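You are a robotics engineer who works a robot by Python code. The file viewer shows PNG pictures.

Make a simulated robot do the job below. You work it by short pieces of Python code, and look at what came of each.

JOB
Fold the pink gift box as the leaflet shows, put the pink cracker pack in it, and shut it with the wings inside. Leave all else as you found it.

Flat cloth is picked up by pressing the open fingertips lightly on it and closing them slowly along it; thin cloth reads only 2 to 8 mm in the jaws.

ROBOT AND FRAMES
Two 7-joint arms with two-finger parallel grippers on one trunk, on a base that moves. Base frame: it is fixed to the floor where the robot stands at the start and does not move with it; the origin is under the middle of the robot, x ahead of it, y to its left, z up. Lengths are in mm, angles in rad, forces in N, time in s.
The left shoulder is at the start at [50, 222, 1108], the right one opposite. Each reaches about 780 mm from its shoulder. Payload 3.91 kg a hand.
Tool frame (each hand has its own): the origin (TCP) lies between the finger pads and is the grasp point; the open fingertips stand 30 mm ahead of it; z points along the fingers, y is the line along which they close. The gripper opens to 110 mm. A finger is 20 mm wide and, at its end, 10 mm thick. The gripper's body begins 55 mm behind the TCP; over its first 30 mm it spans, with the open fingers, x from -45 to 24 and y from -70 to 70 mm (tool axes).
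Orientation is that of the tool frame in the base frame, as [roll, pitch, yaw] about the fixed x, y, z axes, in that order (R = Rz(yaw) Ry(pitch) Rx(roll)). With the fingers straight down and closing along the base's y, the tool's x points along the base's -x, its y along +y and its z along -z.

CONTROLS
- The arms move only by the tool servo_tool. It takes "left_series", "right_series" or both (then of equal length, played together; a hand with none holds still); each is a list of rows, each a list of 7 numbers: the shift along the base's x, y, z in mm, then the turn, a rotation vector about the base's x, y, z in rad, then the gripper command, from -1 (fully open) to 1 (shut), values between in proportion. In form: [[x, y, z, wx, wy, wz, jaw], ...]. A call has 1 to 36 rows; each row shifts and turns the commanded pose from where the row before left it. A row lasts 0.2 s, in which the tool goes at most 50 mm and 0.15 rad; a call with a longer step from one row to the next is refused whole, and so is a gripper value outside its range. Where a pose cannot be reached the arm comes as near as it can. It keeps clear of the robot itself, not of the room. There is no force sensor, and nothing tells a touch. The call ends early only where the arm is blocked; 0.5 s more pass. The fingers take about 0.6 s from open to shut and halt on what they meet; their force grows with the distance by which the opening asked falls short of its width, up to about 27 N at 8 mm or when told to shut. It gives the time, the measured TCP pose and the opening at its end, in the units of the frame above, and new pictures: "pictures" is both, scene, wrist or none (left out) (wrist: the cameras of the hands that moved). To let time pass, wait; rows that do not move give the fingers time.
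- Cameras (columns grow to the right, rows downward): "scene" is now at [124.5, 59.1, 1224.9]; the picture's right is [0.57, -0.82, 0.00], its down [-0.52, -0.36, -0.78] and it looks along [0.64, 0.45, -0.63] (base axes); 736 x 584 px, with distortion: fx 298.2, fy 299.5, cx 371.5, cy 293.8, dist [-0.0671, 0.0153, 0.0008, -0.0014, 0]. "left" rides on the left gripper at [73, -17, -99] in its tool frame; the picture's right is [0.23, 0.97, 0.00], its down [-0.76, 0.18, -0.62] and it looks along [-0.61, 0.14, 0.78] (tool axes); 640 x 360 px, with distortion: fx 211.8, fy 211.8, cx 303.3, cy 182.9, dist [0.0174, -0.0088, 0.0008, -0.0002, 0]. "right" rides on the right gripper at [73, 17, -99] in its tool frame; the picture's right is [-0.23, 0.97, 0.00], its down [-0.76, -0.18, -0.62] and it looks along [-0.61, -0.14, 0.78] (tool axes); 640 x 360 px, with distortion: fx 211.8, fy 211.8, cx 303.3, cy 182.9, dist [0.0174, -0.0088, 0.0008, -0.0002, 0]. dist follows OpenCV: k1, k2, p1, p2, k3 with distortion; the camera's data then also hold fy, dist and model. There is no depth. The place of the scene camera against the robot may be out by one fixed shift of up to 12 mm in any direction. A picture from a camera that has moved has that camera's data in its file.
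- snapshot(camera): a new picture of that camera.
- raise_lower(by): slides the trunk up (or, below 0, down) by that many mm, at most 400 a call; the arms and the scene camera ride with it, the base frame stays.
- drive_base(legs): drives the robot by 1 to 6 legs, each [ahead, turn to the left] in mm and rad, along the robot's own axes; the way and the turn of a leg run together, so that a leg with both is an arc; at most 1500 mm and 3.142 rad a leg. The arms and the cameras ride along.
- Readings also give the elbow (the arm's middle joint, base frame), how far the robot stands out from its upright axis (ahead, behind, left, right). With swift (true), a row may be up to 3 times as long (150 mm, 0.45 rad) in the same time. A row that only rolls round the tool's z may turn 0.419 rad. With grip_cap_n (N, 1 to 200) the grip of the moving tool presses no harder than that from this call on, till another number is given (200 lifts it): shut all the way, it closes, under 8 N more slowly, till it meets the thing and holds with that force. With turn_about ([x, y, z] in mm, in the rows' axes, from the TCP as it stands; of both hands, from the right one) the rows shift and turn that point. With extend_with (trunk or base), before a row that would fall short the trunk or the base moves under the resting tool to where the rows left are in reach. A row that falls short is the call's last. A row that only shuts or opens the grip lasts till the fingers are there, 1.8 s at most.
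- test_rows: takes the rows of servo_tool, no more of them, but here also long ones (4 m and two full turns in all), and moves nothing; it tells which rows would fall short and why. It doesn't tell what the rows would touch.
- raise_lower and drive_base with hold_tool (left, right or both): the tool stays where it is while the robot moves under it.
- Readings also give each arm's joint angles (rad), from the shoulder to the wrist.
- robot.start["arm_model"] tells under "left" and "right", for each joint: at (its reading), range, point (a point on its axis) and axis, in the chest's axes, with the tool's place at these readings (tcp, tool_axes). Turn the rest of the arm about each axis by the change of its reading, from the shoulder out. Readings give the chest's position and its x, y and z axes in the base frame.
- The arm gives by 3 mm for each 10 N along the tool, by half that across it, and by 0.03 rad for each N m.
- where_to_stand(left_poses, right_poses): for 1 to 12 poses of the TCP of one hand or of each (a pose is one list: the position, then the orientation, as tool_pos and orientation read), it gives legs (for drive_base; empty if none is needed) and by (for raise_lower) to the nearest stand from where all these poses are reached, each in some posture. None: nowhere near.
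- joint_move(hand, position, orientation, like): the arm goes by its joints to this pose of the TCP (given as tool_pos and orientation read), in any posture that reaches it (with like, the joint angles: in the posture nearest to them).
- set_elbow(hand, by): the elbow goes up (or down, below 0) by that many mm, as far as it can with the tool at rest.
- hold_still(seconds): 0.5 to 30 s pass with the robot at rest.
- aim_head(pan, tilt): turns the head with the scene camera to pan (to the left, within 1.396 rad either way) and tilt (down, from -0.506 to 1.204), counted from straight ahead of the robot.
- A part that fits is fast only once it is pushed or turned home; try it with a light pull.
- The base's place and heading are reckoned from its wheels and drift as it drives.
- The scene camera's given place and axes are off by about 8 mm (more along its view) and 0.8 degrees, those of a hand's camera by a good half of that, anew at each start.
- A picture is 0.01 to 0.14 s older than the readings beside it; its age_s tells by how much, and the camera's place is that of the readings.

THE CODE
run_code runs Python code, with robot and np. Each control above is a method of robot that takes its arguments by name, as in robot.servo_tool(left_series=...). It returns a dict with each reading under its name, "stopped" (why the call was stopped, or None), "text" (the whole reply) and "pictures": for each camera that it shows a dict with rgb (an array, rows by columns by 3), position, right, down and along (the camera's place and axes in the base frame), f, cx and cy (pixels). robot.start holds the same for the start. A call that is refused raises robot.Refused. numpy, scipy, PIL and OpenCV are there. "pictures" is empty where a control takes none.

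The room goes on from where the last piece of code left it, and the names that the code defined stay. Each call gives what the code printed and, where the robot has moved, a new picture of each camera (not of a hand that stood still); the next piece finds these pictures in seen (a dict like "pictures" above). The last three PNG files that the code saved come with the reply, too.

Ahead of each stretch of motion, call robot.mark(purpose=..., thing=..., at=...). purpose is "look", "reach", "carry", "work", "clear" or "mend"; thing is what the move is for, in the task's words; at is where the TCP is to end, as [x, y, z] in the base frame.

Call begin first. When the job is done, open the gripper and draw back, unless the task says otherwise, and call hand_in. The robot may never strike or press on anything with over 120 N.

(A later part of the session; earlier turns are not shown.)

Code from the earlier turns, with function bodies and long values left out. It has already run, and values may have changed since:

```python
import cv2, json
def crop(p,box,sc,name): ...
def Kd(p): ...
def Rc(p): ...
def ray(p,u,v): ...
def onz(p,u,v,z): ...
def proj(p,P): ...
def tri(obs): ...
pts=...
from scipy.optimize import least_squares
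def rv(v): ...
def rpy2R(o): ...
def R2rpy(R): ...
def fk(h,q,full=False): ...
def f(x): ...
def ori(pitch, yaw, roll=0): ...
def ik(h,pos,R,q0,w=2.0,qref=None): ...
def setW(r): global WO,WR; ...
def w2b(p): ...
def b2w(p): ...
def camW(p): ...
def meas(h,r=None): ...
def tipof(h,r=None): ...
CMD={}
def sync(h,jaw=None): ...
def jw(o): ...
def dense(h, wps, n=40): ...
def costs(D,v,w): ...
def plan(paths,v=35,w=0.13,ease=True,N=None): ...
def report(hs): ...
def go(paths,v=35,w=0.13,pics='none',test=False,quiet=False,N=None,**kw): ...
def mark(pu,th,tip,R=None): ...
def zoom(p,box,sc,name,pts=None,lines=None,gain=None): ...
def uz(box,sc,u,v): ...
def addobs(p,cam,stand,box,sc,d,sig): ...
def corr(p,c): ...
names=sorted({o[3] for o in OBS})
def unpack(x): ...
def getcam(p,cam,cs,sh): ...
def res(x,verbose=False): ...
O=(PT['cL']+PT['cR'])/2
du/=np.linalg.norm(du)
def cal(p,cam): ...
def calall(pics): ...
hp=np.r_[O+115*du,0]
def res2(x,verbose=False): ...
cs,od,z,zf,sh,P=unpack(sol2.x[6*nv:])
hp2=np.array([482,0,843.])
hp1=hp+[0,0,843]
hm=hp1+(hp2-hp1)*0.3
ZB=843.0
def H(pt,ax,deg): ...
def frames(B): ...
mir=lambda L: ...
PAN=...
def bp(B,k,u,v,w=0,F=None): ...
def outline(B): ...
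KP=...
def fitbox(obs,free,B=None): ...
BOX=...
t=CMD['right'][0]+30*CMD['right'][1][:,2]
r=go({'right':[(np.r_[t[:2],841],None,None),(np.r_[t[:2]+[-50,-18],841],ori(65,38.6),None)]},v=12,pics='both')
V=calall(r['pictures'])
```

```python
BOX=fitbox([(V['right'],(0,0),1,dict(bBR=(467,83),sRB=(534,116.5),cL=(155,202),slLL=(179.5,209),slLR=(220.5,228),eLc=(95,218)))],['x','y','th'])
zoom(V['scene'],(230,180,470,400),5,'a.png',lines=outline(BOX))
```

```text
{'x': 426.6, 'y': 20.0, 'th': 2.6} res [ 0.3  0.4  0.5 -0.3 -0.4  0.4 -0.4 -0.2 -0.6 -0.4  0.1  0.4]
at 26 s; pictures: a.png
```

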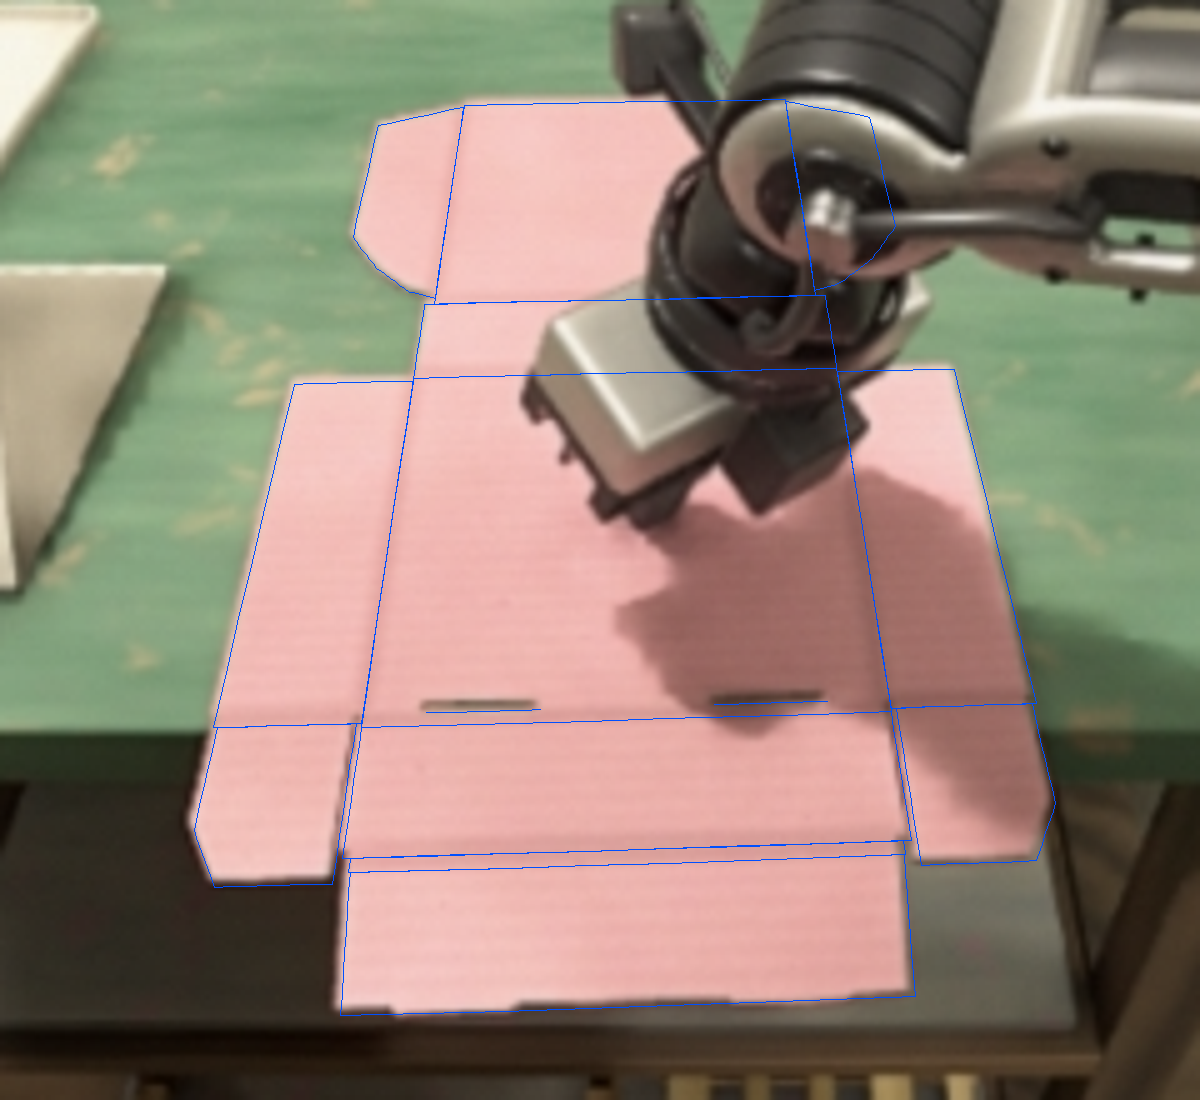

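```python
t=CMD['right'][0]+30*CMD['right'][1][:,2]
r=go({'right':[(np.r_[t[:2]+[-63,-18],841],None,None)]},v=12,pics='both');V=calall(r['pictures'])
V['left']=cal(robot.snapshot(camera='left')['pictures']['left'],'left')
zoom(V['left'],(0,0,640,360),2,'a.png')
```

```text
right tip [457.57  -0.72 847.11] err [1.78 1.23 5.91] rot [ 0.34 -0.88  0.04] open 0.0 q [1.48, 0.466, -1.682, 1.887, -2.037, 1.14, 0.852]
t 27.8 stopped None
at 28 s; pictures: scene, right, a.png
```

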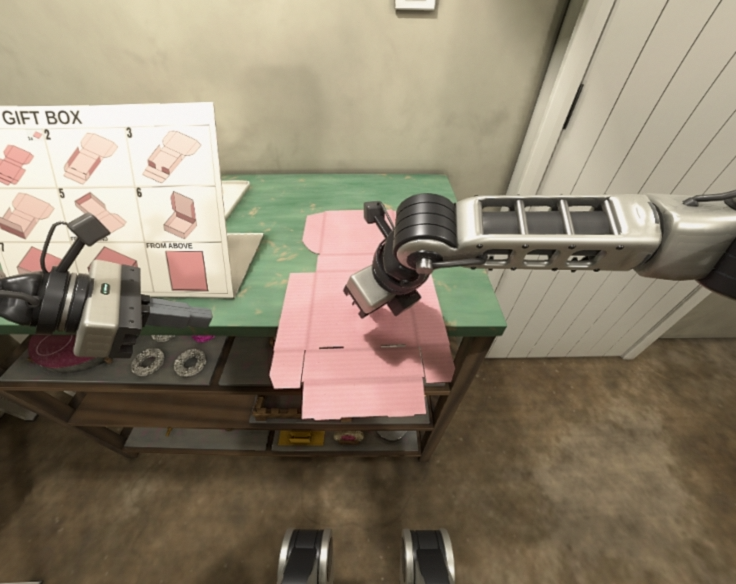

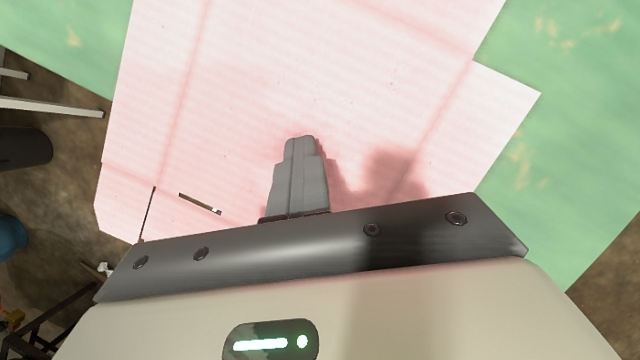

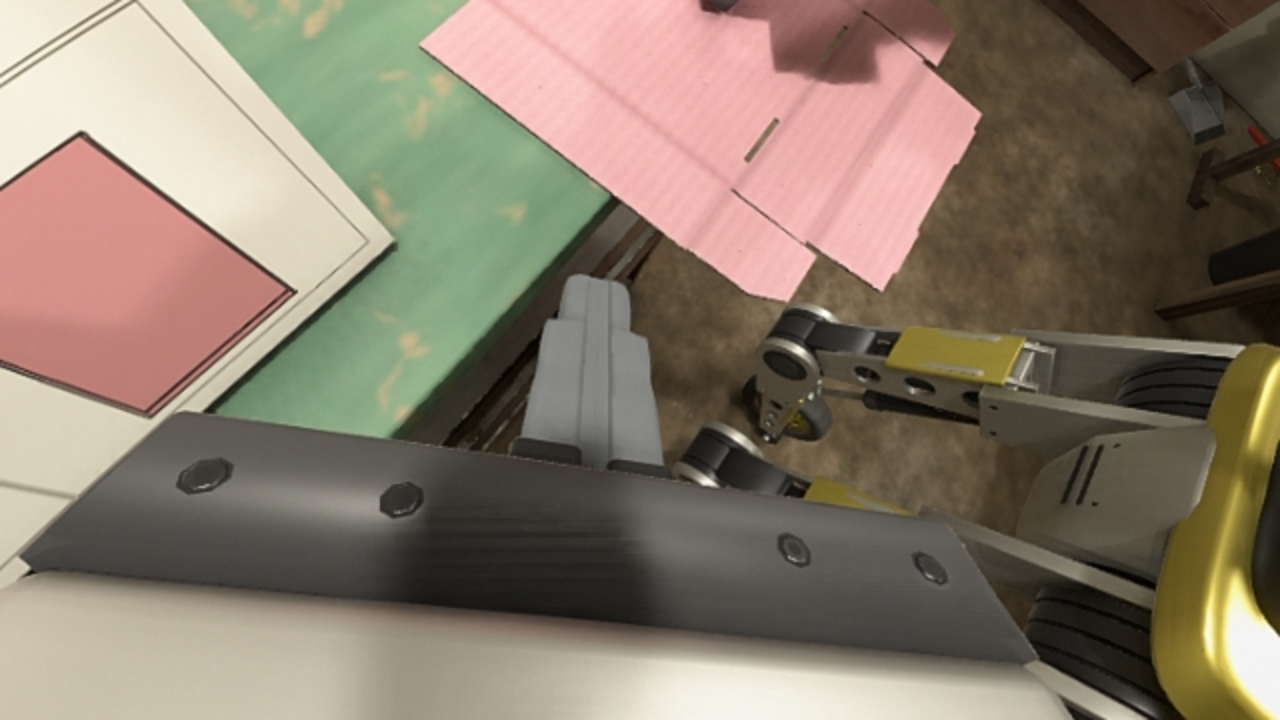

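```python
BOX=fitbox([(V['right'],(0,0),1,dict(bBR=(472,60),sRB=(541.5,93.5),cL=(154.5,187),slLL=(179.5,194),slLR=(220.5,213),eLc=(93,204),eLo=(99,229))),(V['left'],(0,0),2,dict(sLB=(418,46),cL=(733,190),eLi=(816,256),eLo=(787,301),fL=(881,291),fR=(982,118),slLL=(747,161),slLR=(777,120)))],['x','y','th'])
ZT=841.0;XE=421.5;YE=-222
def boxpts(lo,hi,st=6):
    g=[np.linspace(a,b,max(2,int(np.ceil((b-a)/st))+1)) for a,b in zip(lo,hi)]
    G=np.stack(np.meshgrid(*g,indexing='ij'),-1).reshape(-1,3)
    return G[(np.isclose(G,lo)|np.isclose(G,hi)).any(1)]
def handboxes(h,j):
    o=(1-j)*55/2;sg=1 if h=='right' else -1
    return {'f+':([-10,o,6],[10,o+10,30]),'f-':([-10,-o-10,6],[10,-o,30]),'g+':([-11,o,-55],[11,o+16,6]),'g-':([-11,-o-16,-55],[11,-o,6]),
     'body':([-45,-70,-85],[24,70,-55]),'body2':([-45,-62,-125],[35,62,-85]),'wrist':([-45,-45,-235],[45,45,-125]),'cam':([55,sg*17-22,-135],[105,sg*17+22,-85])}
def sdbox(P,lo,hi):
    lo=np.array(lo,float);hi=np.array(hi,float);q=np.abs(P-(lo+hi)/2)-(hi-lo)/2
    return np.linalg.norm(np.maximum(q,0),axis=-1)+np.minimum(q.max(-1),0)
from matplotlib.path import Path as MP
def panpts(k,st=4):
    P=np.array(PAN[k],float);E=np.vstack([np.linspace(P[i],P[(i+1)%len(P)],int(np.linalg.norm(P[i]-P[(i+1)%len(P)])/2)+2) for i in range(len(P))])
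    g=np.stack(np.meshgrid(np.arange(P[:,0].min(),P[:,0].max(),st),np.arange(P[:,1].min(),P[:,1].max(),st)),-1).reshape(-1,2)
    g=g[MP(P).contains_points(g)];A=np.vstack([E,g]);return np.c_[A,-np.ones(len(A)),np.ones(len(A))]
PP={k:panpts(k) for k in PAN}
def clear(h,tip,R,j,B=None,other=None,lim=15):
    p=np.array(tip)-30*R[:,2];out={};hb=handboxes(h,j)
    for n,(lo,hi) in hb.items():
        X=boxpts(lo,hi)@R.T+p
        out[n,'table']=sdbox(X,[XE,YE,ZT-25],[978,950,ZT]).min()
        Y=(X-[481,234,ZT])@rv([0,np.radians(29.6),0]);out[n,'leaf']=min(sdbox(Y,[0,0,0],[4,440,312]).min(),sdbox(X,[481,234,ZT],[675,674,ZT+4]).min())
        if other:
            h2,t2,R2,j2=other;Z=(X-(np.array(t2)-30*R2[:,2]))@R2
            out[n,'hand']=min(sdbox(Z,a,b).min() for a,b in handboxes(h2,j2).values())
    if B:
        F=frames(B)
        for k in PAN:
            X=((PP[k]@F[k].T)[:,:3]-p)@R
            for n,(lo,hi) in hb.items(): out[n,k]=sdbox(X,lo,hi).min()-1
    return {a+':'+b:round(float(d),1) for (a,b),d in out.items() if d<lim}
def cur(h): return (h,CMD[h][0]+30*CMD[h][1][:,2],CMD[h][1],CMD[h][2])
def wallpath(B,sg,R,angs,u=25,rad=33):
    # the leading top corner of the fingertips goes up, then round the crease
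    F=frames(B);nin=F['base'][:3,:3]@[0,-sg,0]
    cs_=[R@[9.3,y,-0.7] for y in(-9,9)];c=max(cs_,key=lambda a:a@nin);c=c-F['base'][:3,0]*(c@F['base'][:3,0])
    return [bp(B,'base',u,sg*(84.5+a),b-1,F)-c for a,b in angs]
arc=lambda a0,a1,rad=33:[(rad*np.cos(np.radians(a)),rad*np.sin(np.radians(a))) for a in np.linspace(a0,a1,max(2,int(abs(a1-a0)/10)+1))]
Rl=ori(35,-58)
pts=wallpath(BOX,1,Rl,[(62,2),(42,-16),(29,-20),(27,0)]+arc(38,112))
for t,al in zip(pts,[0,0,0,17]+list(np.linspace(38,112,8)+3)):
    print(t,round(al),clear('left',t,Rl,1,dict(BOX,sL=al),cur('right')))
```

```text
{'x': 377.4, 'y': 6.5, 'th': 2.6} res [ 2.5 -0.5  1.5 -0.4 -0.5 -0.1 -0.5 -0.6  0.2 -0.5  0.2  0.1  0.6 -0.5  2.7 -0.6  0.9  1.2  0.3  1.5 -0.   2.   0.   2.   0.2  0.   0.4  1.1  1.
  1. ]
Traceback (most recent call last):
  File "code23", line 15, in <module>
    from matplotlib.path import Path as MP
ModuleNotFoundError: No module named 'matplotlib'
at 28 s; pictures: none, as the robot has not moved
```

```python
def panpts(k,st=4):
    P=np.array(PAN[k],float);E=np.vstack([np.linspace(P[i],P[(i+1)%len(P)],int(np.linalg.norm(P[i]-P[(i+1)%len(P)])/2)+2) for i in range(len(P))])
    g=np.stack(np.meshgrid(np.arange(P[:,0].min(),P[:,0].max(),st),np.arange(P[:,1].min(),P[:,1].max(),st)),-1).reshape(-1,2)
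    g=g[[cv2.pointPolygonTest(P.astype(np.float32),(float(a),float(b)),False)>0 for a,b in g]];A=np.vstack([E,g]);return np.c_[A,-np.ones(len(A)),np.ones(len(A))]
PP={k:panpts(k) for k in PAN}
def clear(h,tip,R,j,B=None,other=None,lim=12):
    p=np.array(tip)-30*R[:,2];out={};hb=handboxes(h,j)
    for n,(lo,hi) in hb.items():
        X=boxpts(lo,hi)@R.T+p
        out[n,'table']=sdbox(X,[XE,YE,ZT-25],[978,950,ZT]).min()
        Y=(X-[481,234,ZT])@rv([0,np.radians(29.6),0]);out[n,'leaf']=min(sdbox(Y,[0,0,0],[4,440,312]).min(),sdbox(X,[481,234,ZT],[675,674,ZT+4]).min())
        if other:
            h2,t2,R2,j2=other;Z=(X-(np.array(t2)-30*R2[:,2]))@R2
            out[n,'hand']=min(sdbox(Z,a,b).min() for a,b in handboxes(h2,j2).values())
    if B:
        F=frames(B)
        for k in PAN:
            X=((PP[k]@F[k].T)[:,:3]-p)@R
            for n,(lo,hi) in hb.items(): out[n,k]=sdbox(X,lo,hi).min()-1
    return {a+':'+b:round(float(d),1) for (a,b),d in out.items() if d<(lim if b!='hand' else 40)}
def cur(h): return (h,CMD[h][0]+30*CMD[h][1][:,2],CMD[h][1],CMD[h][2])
def wallpath(B,sg,R,angs,u=25):
    F=frames(B);nin=F['base'][:3,:3]@[0,-sg,0]
    cs_=[R@[9.3,y,-0.7] for y in(-9,9)];c=max(cs_,key=lambda a:a@nin);c=c-F['base'][:3,0]*(c@F['base'][:3,0])
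    return [bp(B,'base',u,sg*(84.5+a),b-1,F)-c for a,b in angs]
arc=lambda a0,a1,rad=33:[(rad*np.cos(np.radians(a)),rad*np.sin(np.radians(a))) for a in np.linspace(a0,a1,max(2,int(abs(a1-a0)/10)+1))]
Rl=ori(35,-58)
pts=wallpath(BOX,1,Rl,[(62,2),(42,-16),(29,-20),(27,0)]+arc(38,112))
for t,al in zip(pts,[0,0,0,17]+list(np.linspace(38,112,8)+3)):
    print(t,round(al),clear('left',t,Rl,1,dict(BOX,sL=al),cur('right')))
```

```text
[395.3  162.59 835.98] 0 {}
[396.22 142.61 817.98] 0 {'body:table': 11.6, 'f+:sL': 7.2, 'f-:sL': 10.3, 'g+:sL': 6.3, 'g+:eL': 8.4}
[396.81 129.62 813.98] 0 {'body:table': 9.7, 'f+:sL': 5.1, 'f-:sL': 5.6, 'g+:sL': -0.3, 'g-:sL': 4.4, 'f+:eL': 9.8, 'g+:eL': 0.5}
[396.9  127.62 833.98] 17 {'f+:sL': -1.0, 'f-:sL': 0.5, 'g+:sL': -4.0, 'g-:sL': 1.0, 'f+:eL': 7.3, 'g+:eL': 0.1}
[396.95 126.63 854.3 ] 41 {'f+:sL': -0.2, 'f-:sL': 2.8, 'g+:sL': 2.8, 'g-:sL': 9.6, 'f+:eL': 10.0, 'g+:eL': 5.0}
[397.14 122.46 858.72] 52 {'f+:sL': -0.2, 'f-:sL': 3.3, 'g+:sL': 3.6, 'g-:sL': 11.1, 'f+:eL': 10.9, 'g+:eL': 5.9}
[397.36 117.56 862.31] 62 {'f+:sL': -0.4, 'f-:sL': 3.7, 'g+:sL': 5.4, 'g+:eL': 7.3}
[397.61 112.08 864.93] 73 {'f+:sL': -0.6, 'f-:sL': 3.6, 'g+:sL': 7.8, 'g+:eL': 9.1}
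[397.88 106.21 866.51] 83 {'f+:sL': -0.8, 'f-:sL': 3.5, 'g+:sL': 10.4, 'g+:eL': 11.3}
[398.15 100.16 866.98] 94 {'f+:sL': -0.8, 'f-:sL': 3.3}
[398.43  94.12 866.33] 104 {'f+:sL': -0.9, 'f-:sL': 3.1}
[398.7   88.3  864.58] 115 {'f+:sL': -1.0, 'f-:sL': 2.9, 'f+:eL': 11.4}
at 28 s; pictures: none, as the robot has not moved
```

```python
Rl=ori(35,-56)
pts=wallpath(BOX,1,Rl,[(70,8),(42,-16),(29,-20),(27,0)]+arc(38,112)+[(10,36),(30,36)],u=27)
mark('reach','left side wall of the pink gift box',pts[2],Rl)
go({'left':[(pts[0],Rl,1),(pts[1],None,None),(pts[2],None,None)]},v=22)
mark('work','left side wall of the pink gift box',pts[-3],Rl)
r=go({'left':[(p,None,None) for p in pts[3:-2]]},v=9,pics='both');Va=calall(r['pictures'])
zoom(Va['scene'],(230,220,470,430),4,'a.png',lines=outline(dict(BOX,sL=114)));zoom(Va['left'],(0,0,640,360),1.5,'b.png',lines=outline(dict(BOX,sL=114)))
```

```text
left tip [400.67 131.23 815.75] err [1.83 1.27 1.81] rot [0.1  0.05 0.15] open 0.0 q [0.005, 0.925, -0.377, 2.183, -1.97, 0.768, -0.4]
t 29.5 stopped None
left tip [401.34  89.5  866.25] err [0.58 0.83 1.72] rot [ 0.14 -0.01  0.19] open 0.0 q [0.187, 0.82, -0.438, 2.297, -2.124, 0.972, -0.148]
t 32.0 stopped None
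at 32 s; pictures: scene, left, a.png, b.png
```

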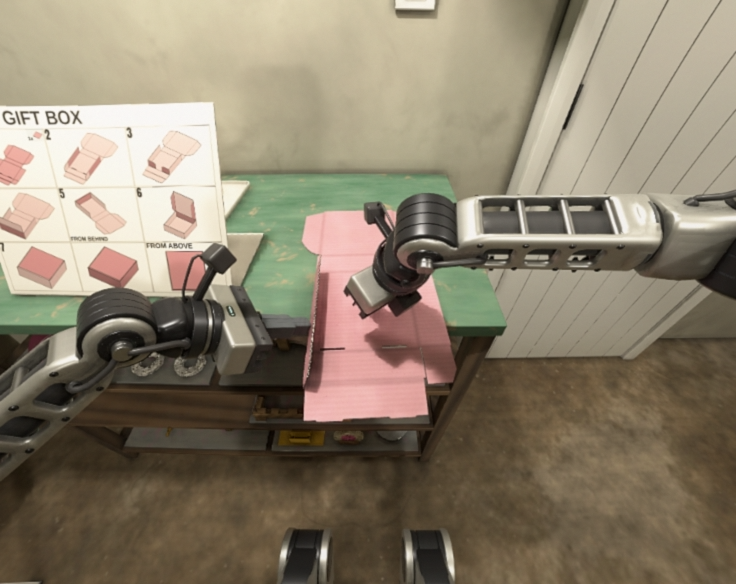

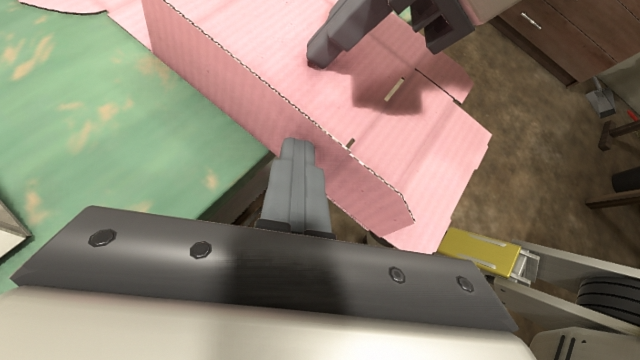

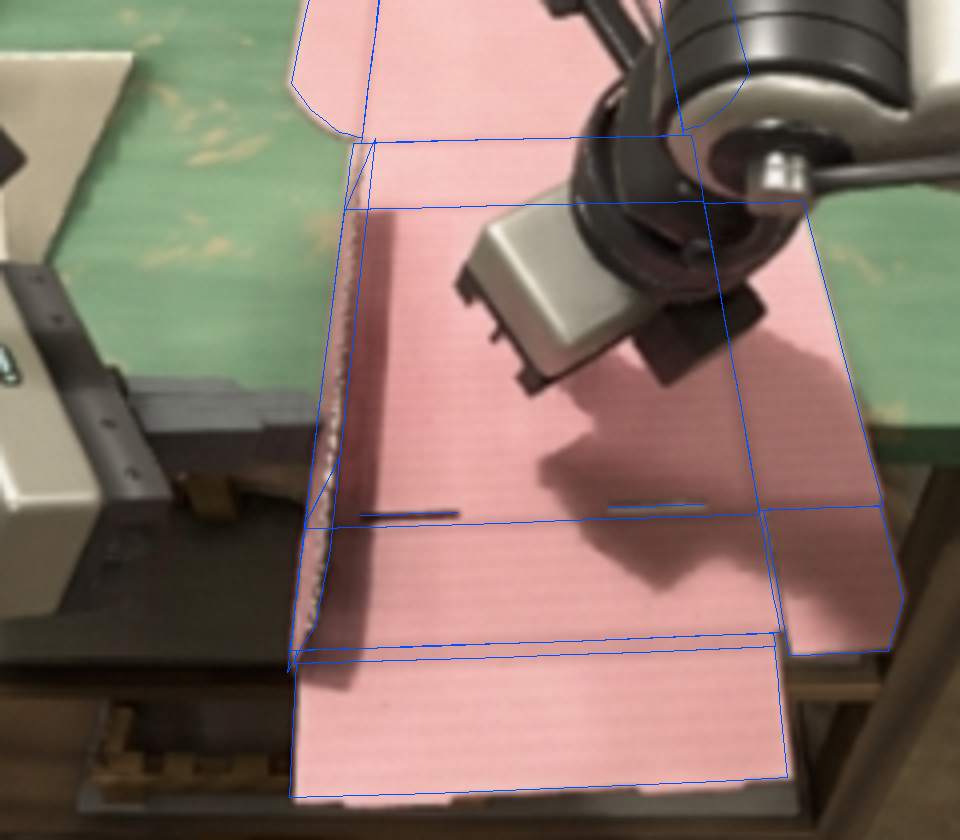

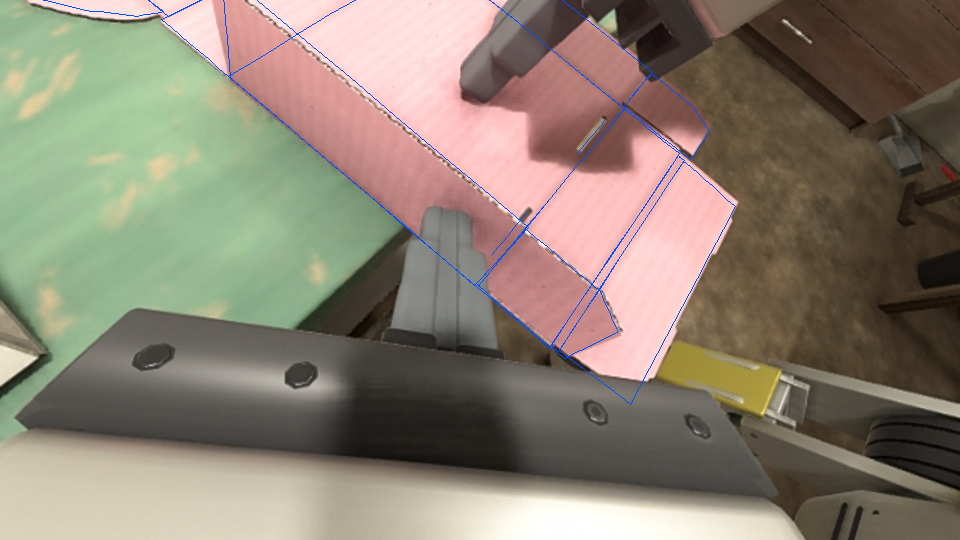

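```python
mark('clear','left side wall of the pink gift box',pts[-1],Rl)
r=go({'left':[(p,None,None) for p in pts[-2:]]},v=15,pics='both');V=calall(r['pictures'])
zoom(V['scene'],(230,220,470,430),4,'a.png',lines=outline(dict(BOX,sL=90)));zoom(V['left'],(100,0,540,260),2.5,'b.png',lines=outline(dict(BOX,sL=90)))
```

```text
left tip [397.98 130.68 869.57] err [-0.76 -0.23 -0.39] rot [ 0.06  0.01 -0.02] open 0.0 q [0.084, 0.974, -0.312, 2.288, -1.93, 0.874, -0.267]
t 33.1 stopped None
at 33 s; pictures: scene, left, a.png, b.png
```

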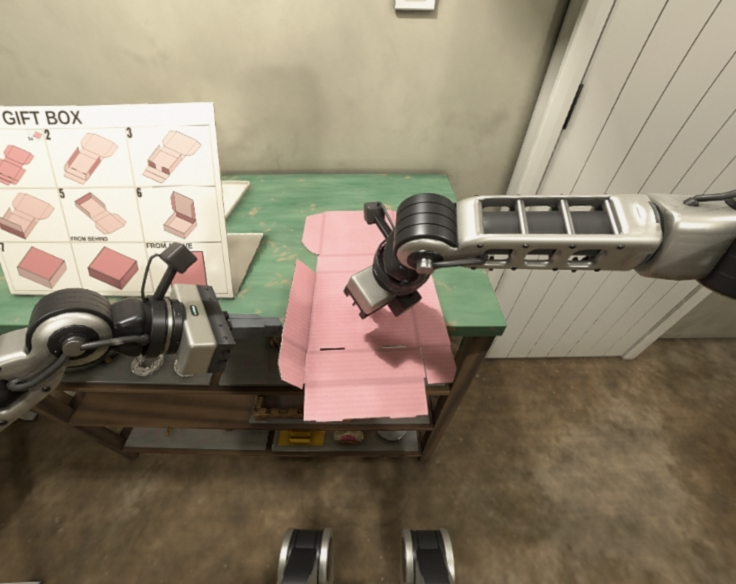

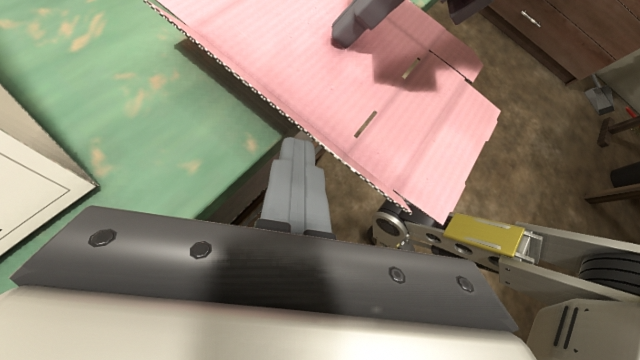

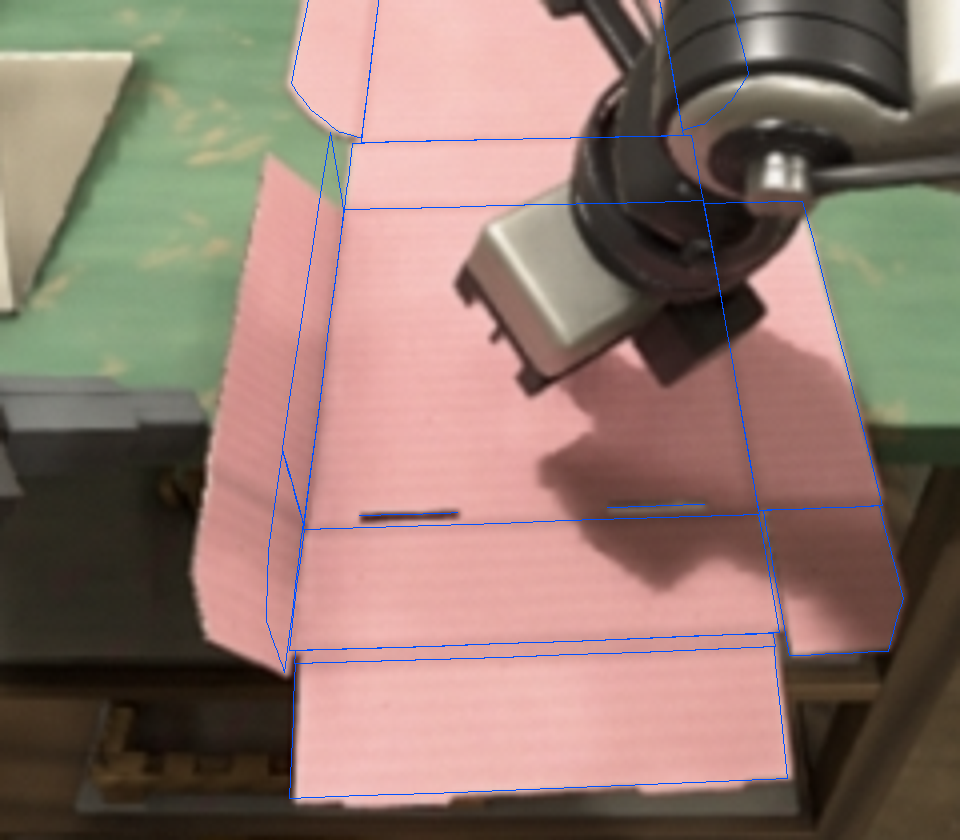

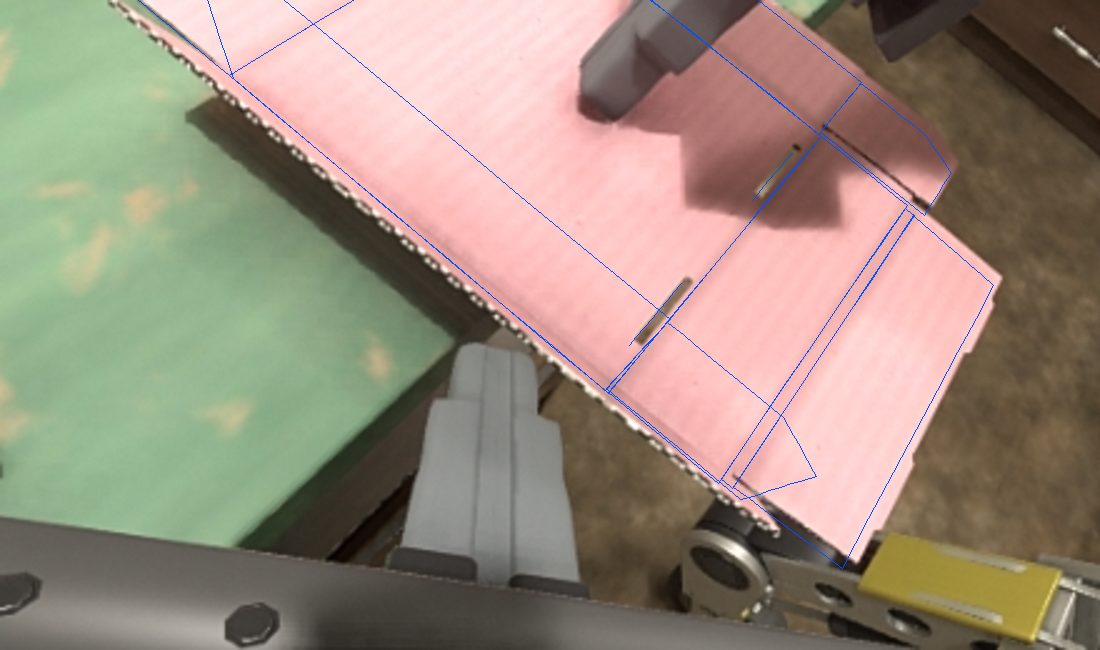

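```python
B1=fitbox([(V['scene'],(230,220),4,dict(sLB=(268,152),eLc=(192,575),eLo=(207,637)))],['sL'],dict(BOX,sL=50))
p=wallpath(BOX,1,Rl,[(55,22)],u=27)[0]
mark('clear','left side wall of the pink gift box',p,Rl)
r=go({'left':[(p,None,None)]},v=12,pics='both');V=calall(r['pictures'])
zoom(V['scene'],(230,220,470,430),4,'a.png',lines=outline(B1));zoom(V['left'],(100,0,540,260),2.5,'b.png',lines=outline(B1))
```

```text
{'sL': 53.5} res [ 0.4 -0.4 -0.7 -1.9 -1.  -0.6]
left tip [398.62 155.27 856.05] err [ 1.   -0.64  0.11] rot [0.12 0.02 0.03] open 0.0 q [-0.016, 1.045, -0.248, 2.244, -1.819, 0.794, -0.393]
t 34.2 stopped None
at 34 s; pictures: scene, left, a.png, b.png
```

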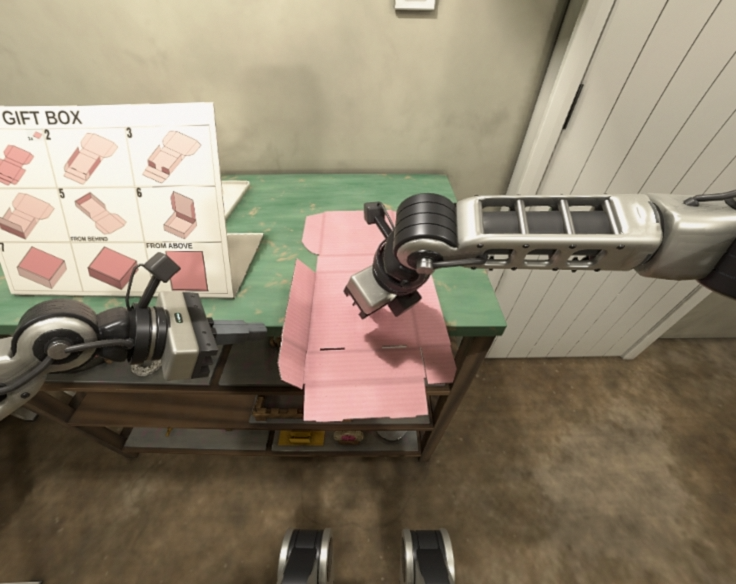

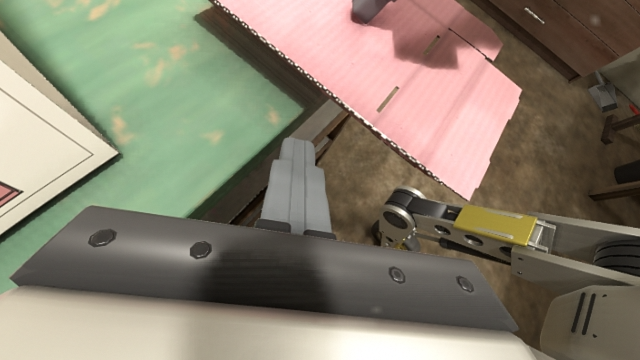

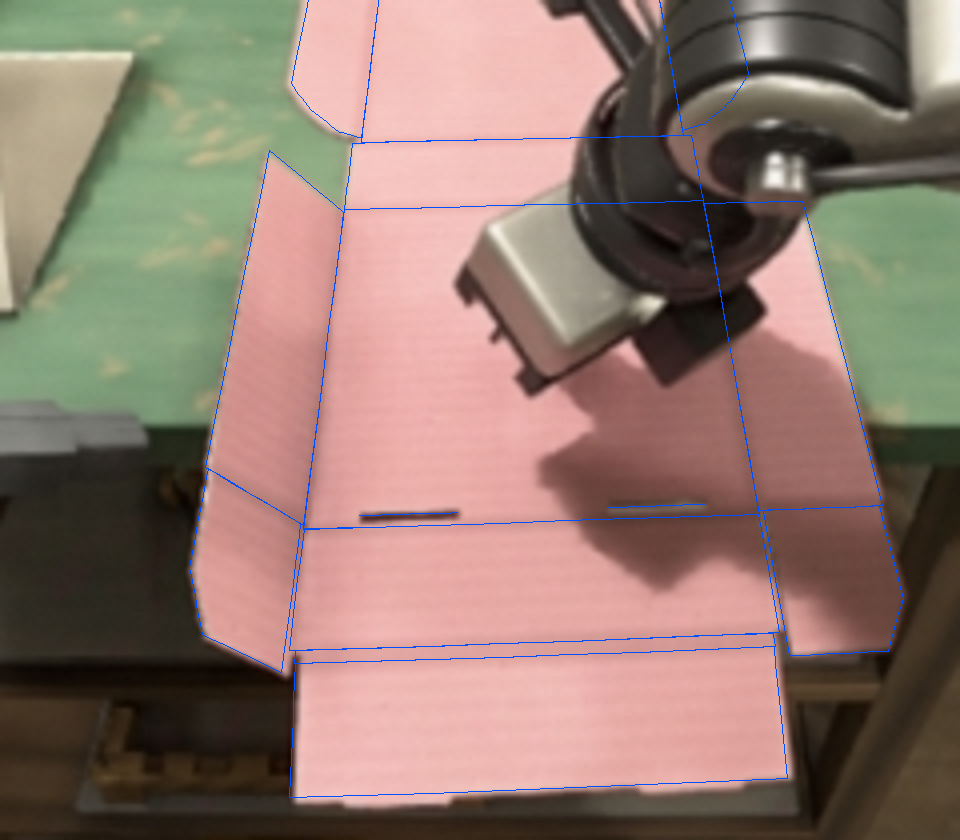

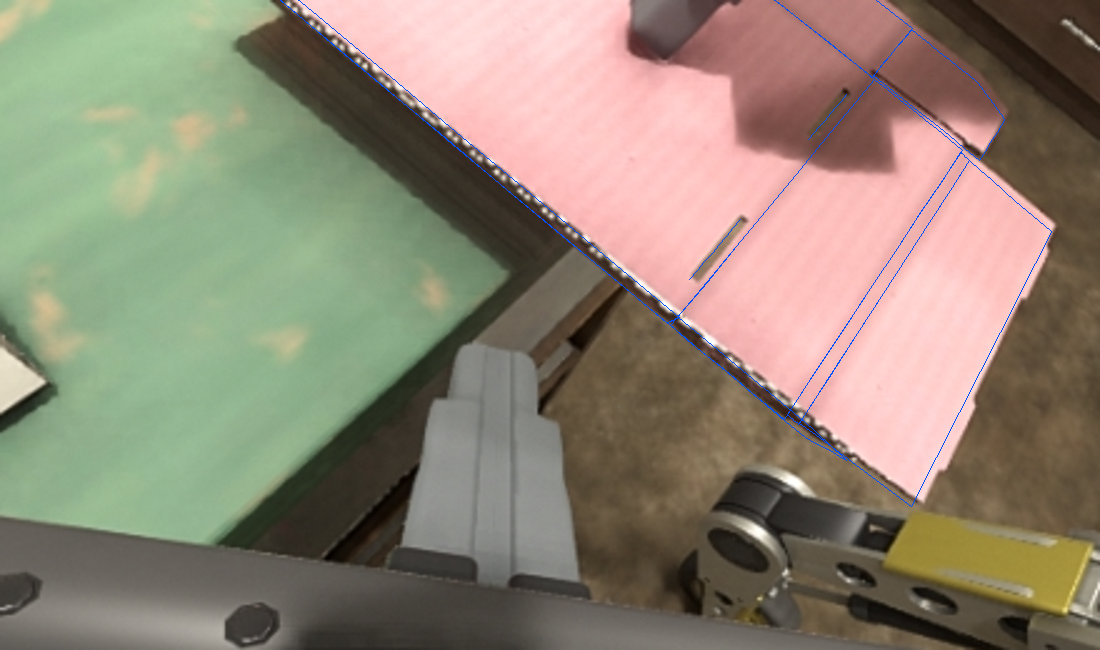

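```python
FV=np.array([[x,y,z] for x in(-9.3,9.3) for y in(-9,9) for z in(-0.7,)])
def touch(B,k,R,u,v,side=-1,th=2.0):
    # tip such that the closed fingertips just touch panel k's outer face (side -1) or inner face (+1), centred over (u,v)
    F=frames(B)[k];n=F[:3,2]*side;c=(F@[u,v,-th if side<0 else 0,1])[:3]
    d=(FV@R.T)@n;wts=np.exp(-(d-d.min())/3.);off=((FV@R.T)*wts[:,None]).sum(0)/wts.sum();off=off-n*(off@n)
    return c-n*d.min()-off
def lerp(a,b,t): return a+(b-a)*np.clip(t,0,1)
wp=[]
for al in range(56,153,8):
    t=(al-70)/80;R=ori(lerp(35,58,t),lerp(-56,-72,t));B=dict(BOX,sL=al)
    p=touch(B,'sL',R,27,84.5+33);wp.append((p,R,None));print(al,p,clear('left',p,R,1,B,cur('right')))
go({'left':wp},v=10,test=True)
```

```text
56 [403.37 121.02 860.95] {'f+:sL': -0.1, 'f-:sL': 3.5, 'g+:sL': 4.0, 'g+:eL': 10.4}
64 [403.75 117.3  863.61] {'f+:sL': 0.1, 'f-:sL': 3.9, 'g+:sL': 5.6, 'g+:eL': 11.6}
72 [404.07 113.25 865.78] {'f+:sL': 0.2, 'f-:sL': 4.3, 'g+:sL': 7.4}
80 [404.34 109.01 867.5 ] {'f+:sL': 0.1, 'f-:sL': 4.2, 'g+:sL': 9.4}
88 [404.59 104.58 868.67] {'f+:sL': 0.0, 'f-:sL': 3.9, 'g+:sL': 11.3}
96 [404.82 100.01 869.3 ] {'f+:sL': -0.1, 'f-:sL': 3.7}
104 [405.03  95.35 869.43] {'f+:sL': -0.1, 'f-:sL': 3.4}
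112 [405.2   90.57 869.15] {'f+:sL': -0.2, 'f-:sL': 3.2}
120 [405.35  85.61 868.5 ] {'f+:sL': -0.7, 'f-:sL': 2.8}
128 [405.48  80.35 867.52] {'f+:sL': -0.5, 'f-:sL': 2.0}
136 [405.57  74.68 866.09] {'f+:sL': -0.8, 'f-:sL': 1.5}
144 [405.58  68.71 863.91] {'cam:hand': 31.2, 'f+:sL': -0.6, 'f-:sL': 0.9}
152 [405.57  63.36 862.07] {'g+:hand': 38.6, 'cam:hand': 21.4, 'f+:sL': -0.6, 'f-:sL': 0.6}
12 every row is in reach
at 34 s; pictures: scene
```

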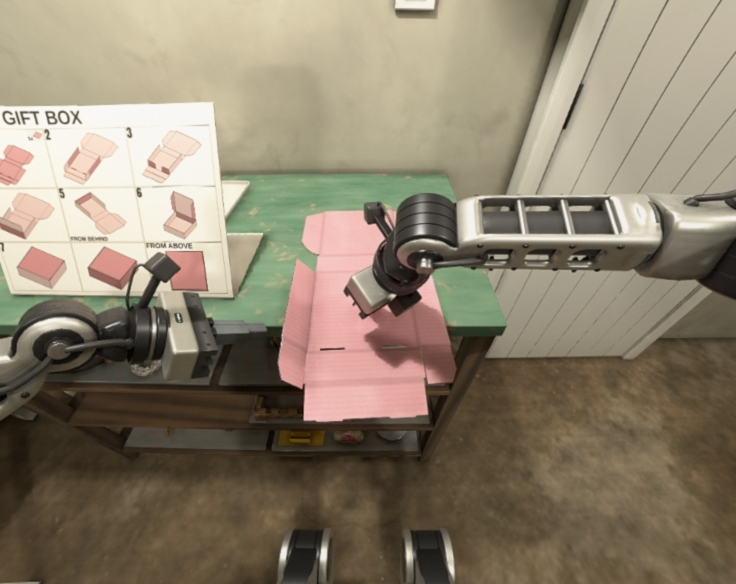

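```python
def wallpose(sg,al,B=None,u=27,rad=33):
    t=(al-70)/80;R=ori(lerp(35,55,t),-sg*lerp(56,72,t));k='sL' if sg>0 else 'sR';B=dict(B or BOX);B[k]=al
    return (touch(B,k,R,u,sg*(84.5+rad)),R,None)
wp=[wallpose(1,al) for al in range(56,153,8)]
mark('work','left side wall of the pink gift box',*wp[-1][:2])
r=go({'left':wp},v=10,pics='both');Va=calall(r['pictures'])
zoom(Va['scene'],(230,220,470,430),4,'a.png',lines=outline(dict(BOX,sL=150)));zoom(Va['left'],(100,0,540,260),2.5,'b.png',lines=outline(dict(BOX,sL=150)))
```

```text
left tip [407.51  64.18 865.32] err [1.66 1.44 2.41] rot [ 0.68  0.09 -0.  ] open 0.0 q [0.665, 0.66, -0.707, 2.098, -1.963, 1.452, -0.236]
t 36.9 stopped None
at 37 s; pictures: scene, left, a.png, b.png
```

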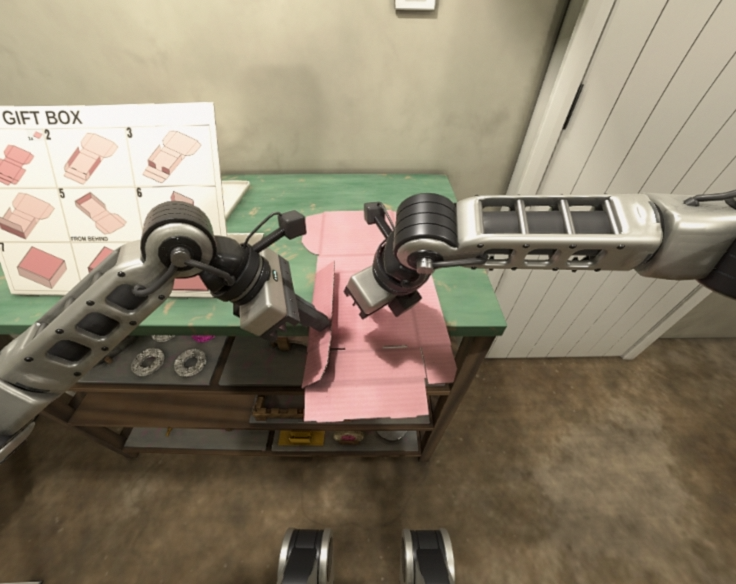

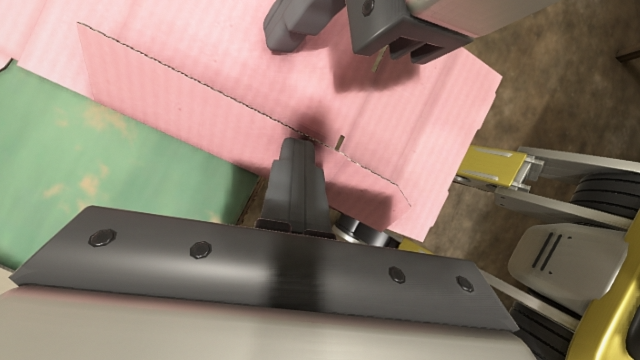

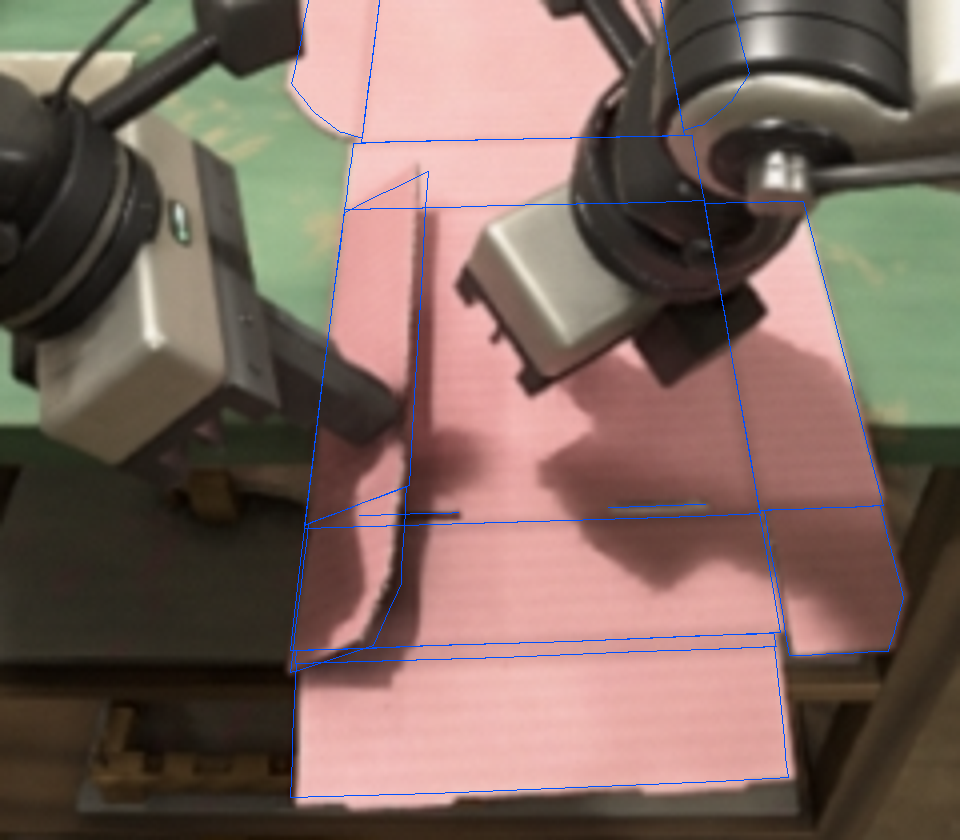

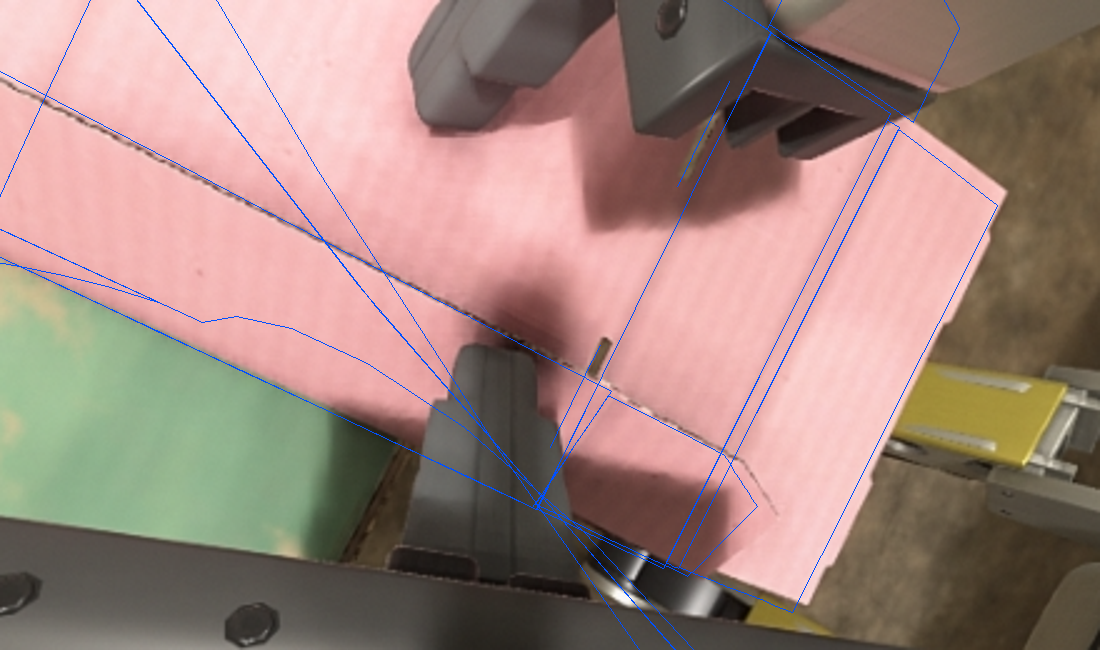

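```python
fitbox([(Va['scene'],(230,220),4,dict(sLB=(418,164),eLc=(393,580),eLo=(368,639))),(Va['left'],(0,0),1,dict(sLB=(78,22)))],['sL'],dict(BOX,sL=150))
Rk=CMD['left'][1]
wp=[(touch(dict(BOX,sL=al),'sL',Rk,27,84.5+36),Rk,None) for al in range(140,55,-10)]
mark('clear','left side wall of the pink gift box',*wp[-1][:2])
r=go({'left':wp},v=14,pics='both');V=calall(r['pictures'])
zoom(V['scene'],(230,220,470,430),4,'a.png',lines=outline(dict(BOX,sL=90)));zoom(V['left'],(0,0,640,360),2,'b.png')
```

```text
{'sL': 142.6} res [ 0.4 -0.3 -0.9 -1.  -1.   0.3  0.5  0.9]
left tip [403.81 121.7  868.94] err [1.36 0.44 2.17] rot [ 0.29  0.01 -0.09] open 0.0 q [0.583, 0.838, -0.585, 2.121, -1.819, 1.405, -0.36]
t 38.5 stopped None
at 39 s; pictures: scene, left, a.png, b.png
```

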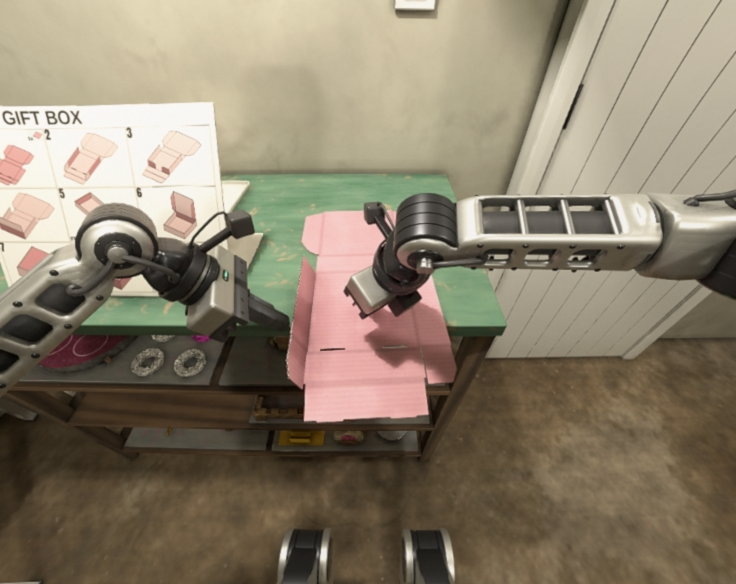

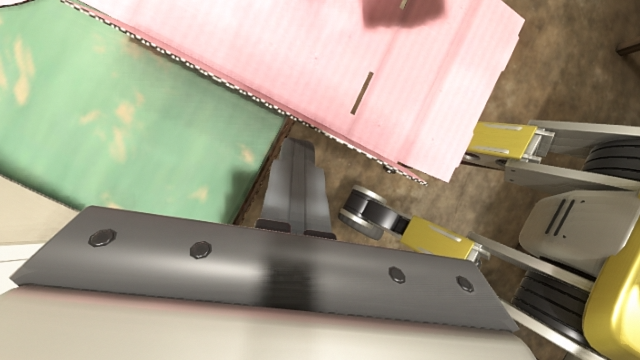

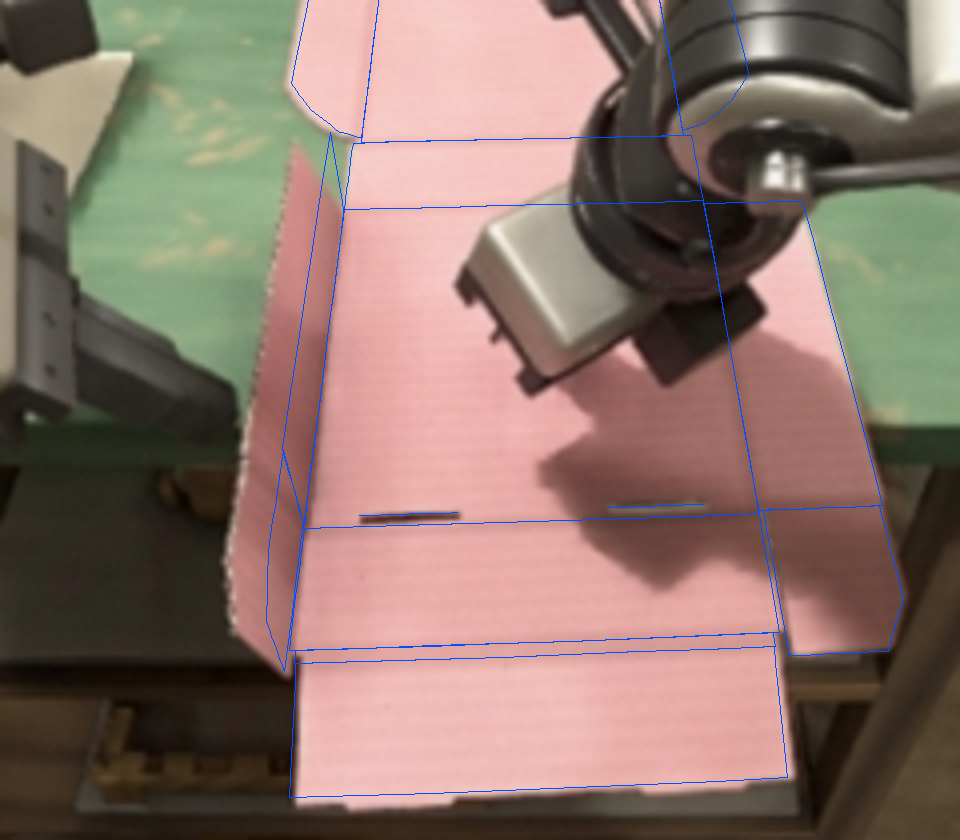

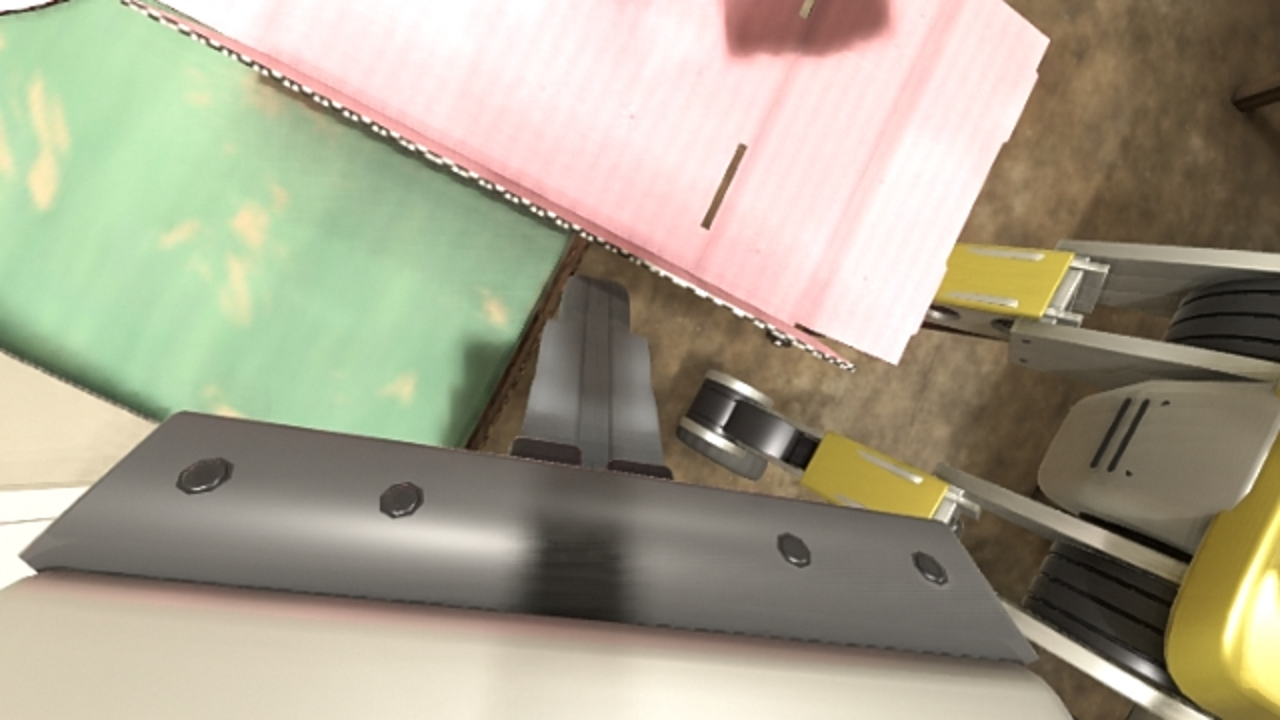

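```python
BOX=fitbox([(V['scene'],(230,220),4,dict(sLB=(295,143),eLc=(227,565),eLo=(233,632),slLL=(360,519),slLR=(459,516),slRL=(610,511),slRR=(708,508),fL=(296,803),fR=(790,783),bBL=(343,212)))],['x','y','th','sL'],dict(BOX,sL=70))
fitbox([(V['left'],(0,0),2,dict(eLo=(853,367),slLL=(706,228),slLR=(742,145),fR=(1050,40),fL=(898,364)))],['x','y','th','sL'],BOX)
```

```text
{'x': 375.7, 'y': 5.6, 'th': 2.9, 'sL': 71.0} res [ 0.  -0.5 -0.3 -0.8  0.   0.   0.3  0.3  0.1  0.2  0.   0.  -0.2 -0.2 -0.7  0.4  0.6 -0.4  0.1  0.8]
{'x': 376.6, 'y': 3.7, 'th': 3.9, 'sL': 69.6} res [ 0.3  0.3  0.4 -0.4  1.2  0.4 -2.1  0.2 -1.8 -0.7]
at 39 s; pictures: none, as the robot has not moved
```

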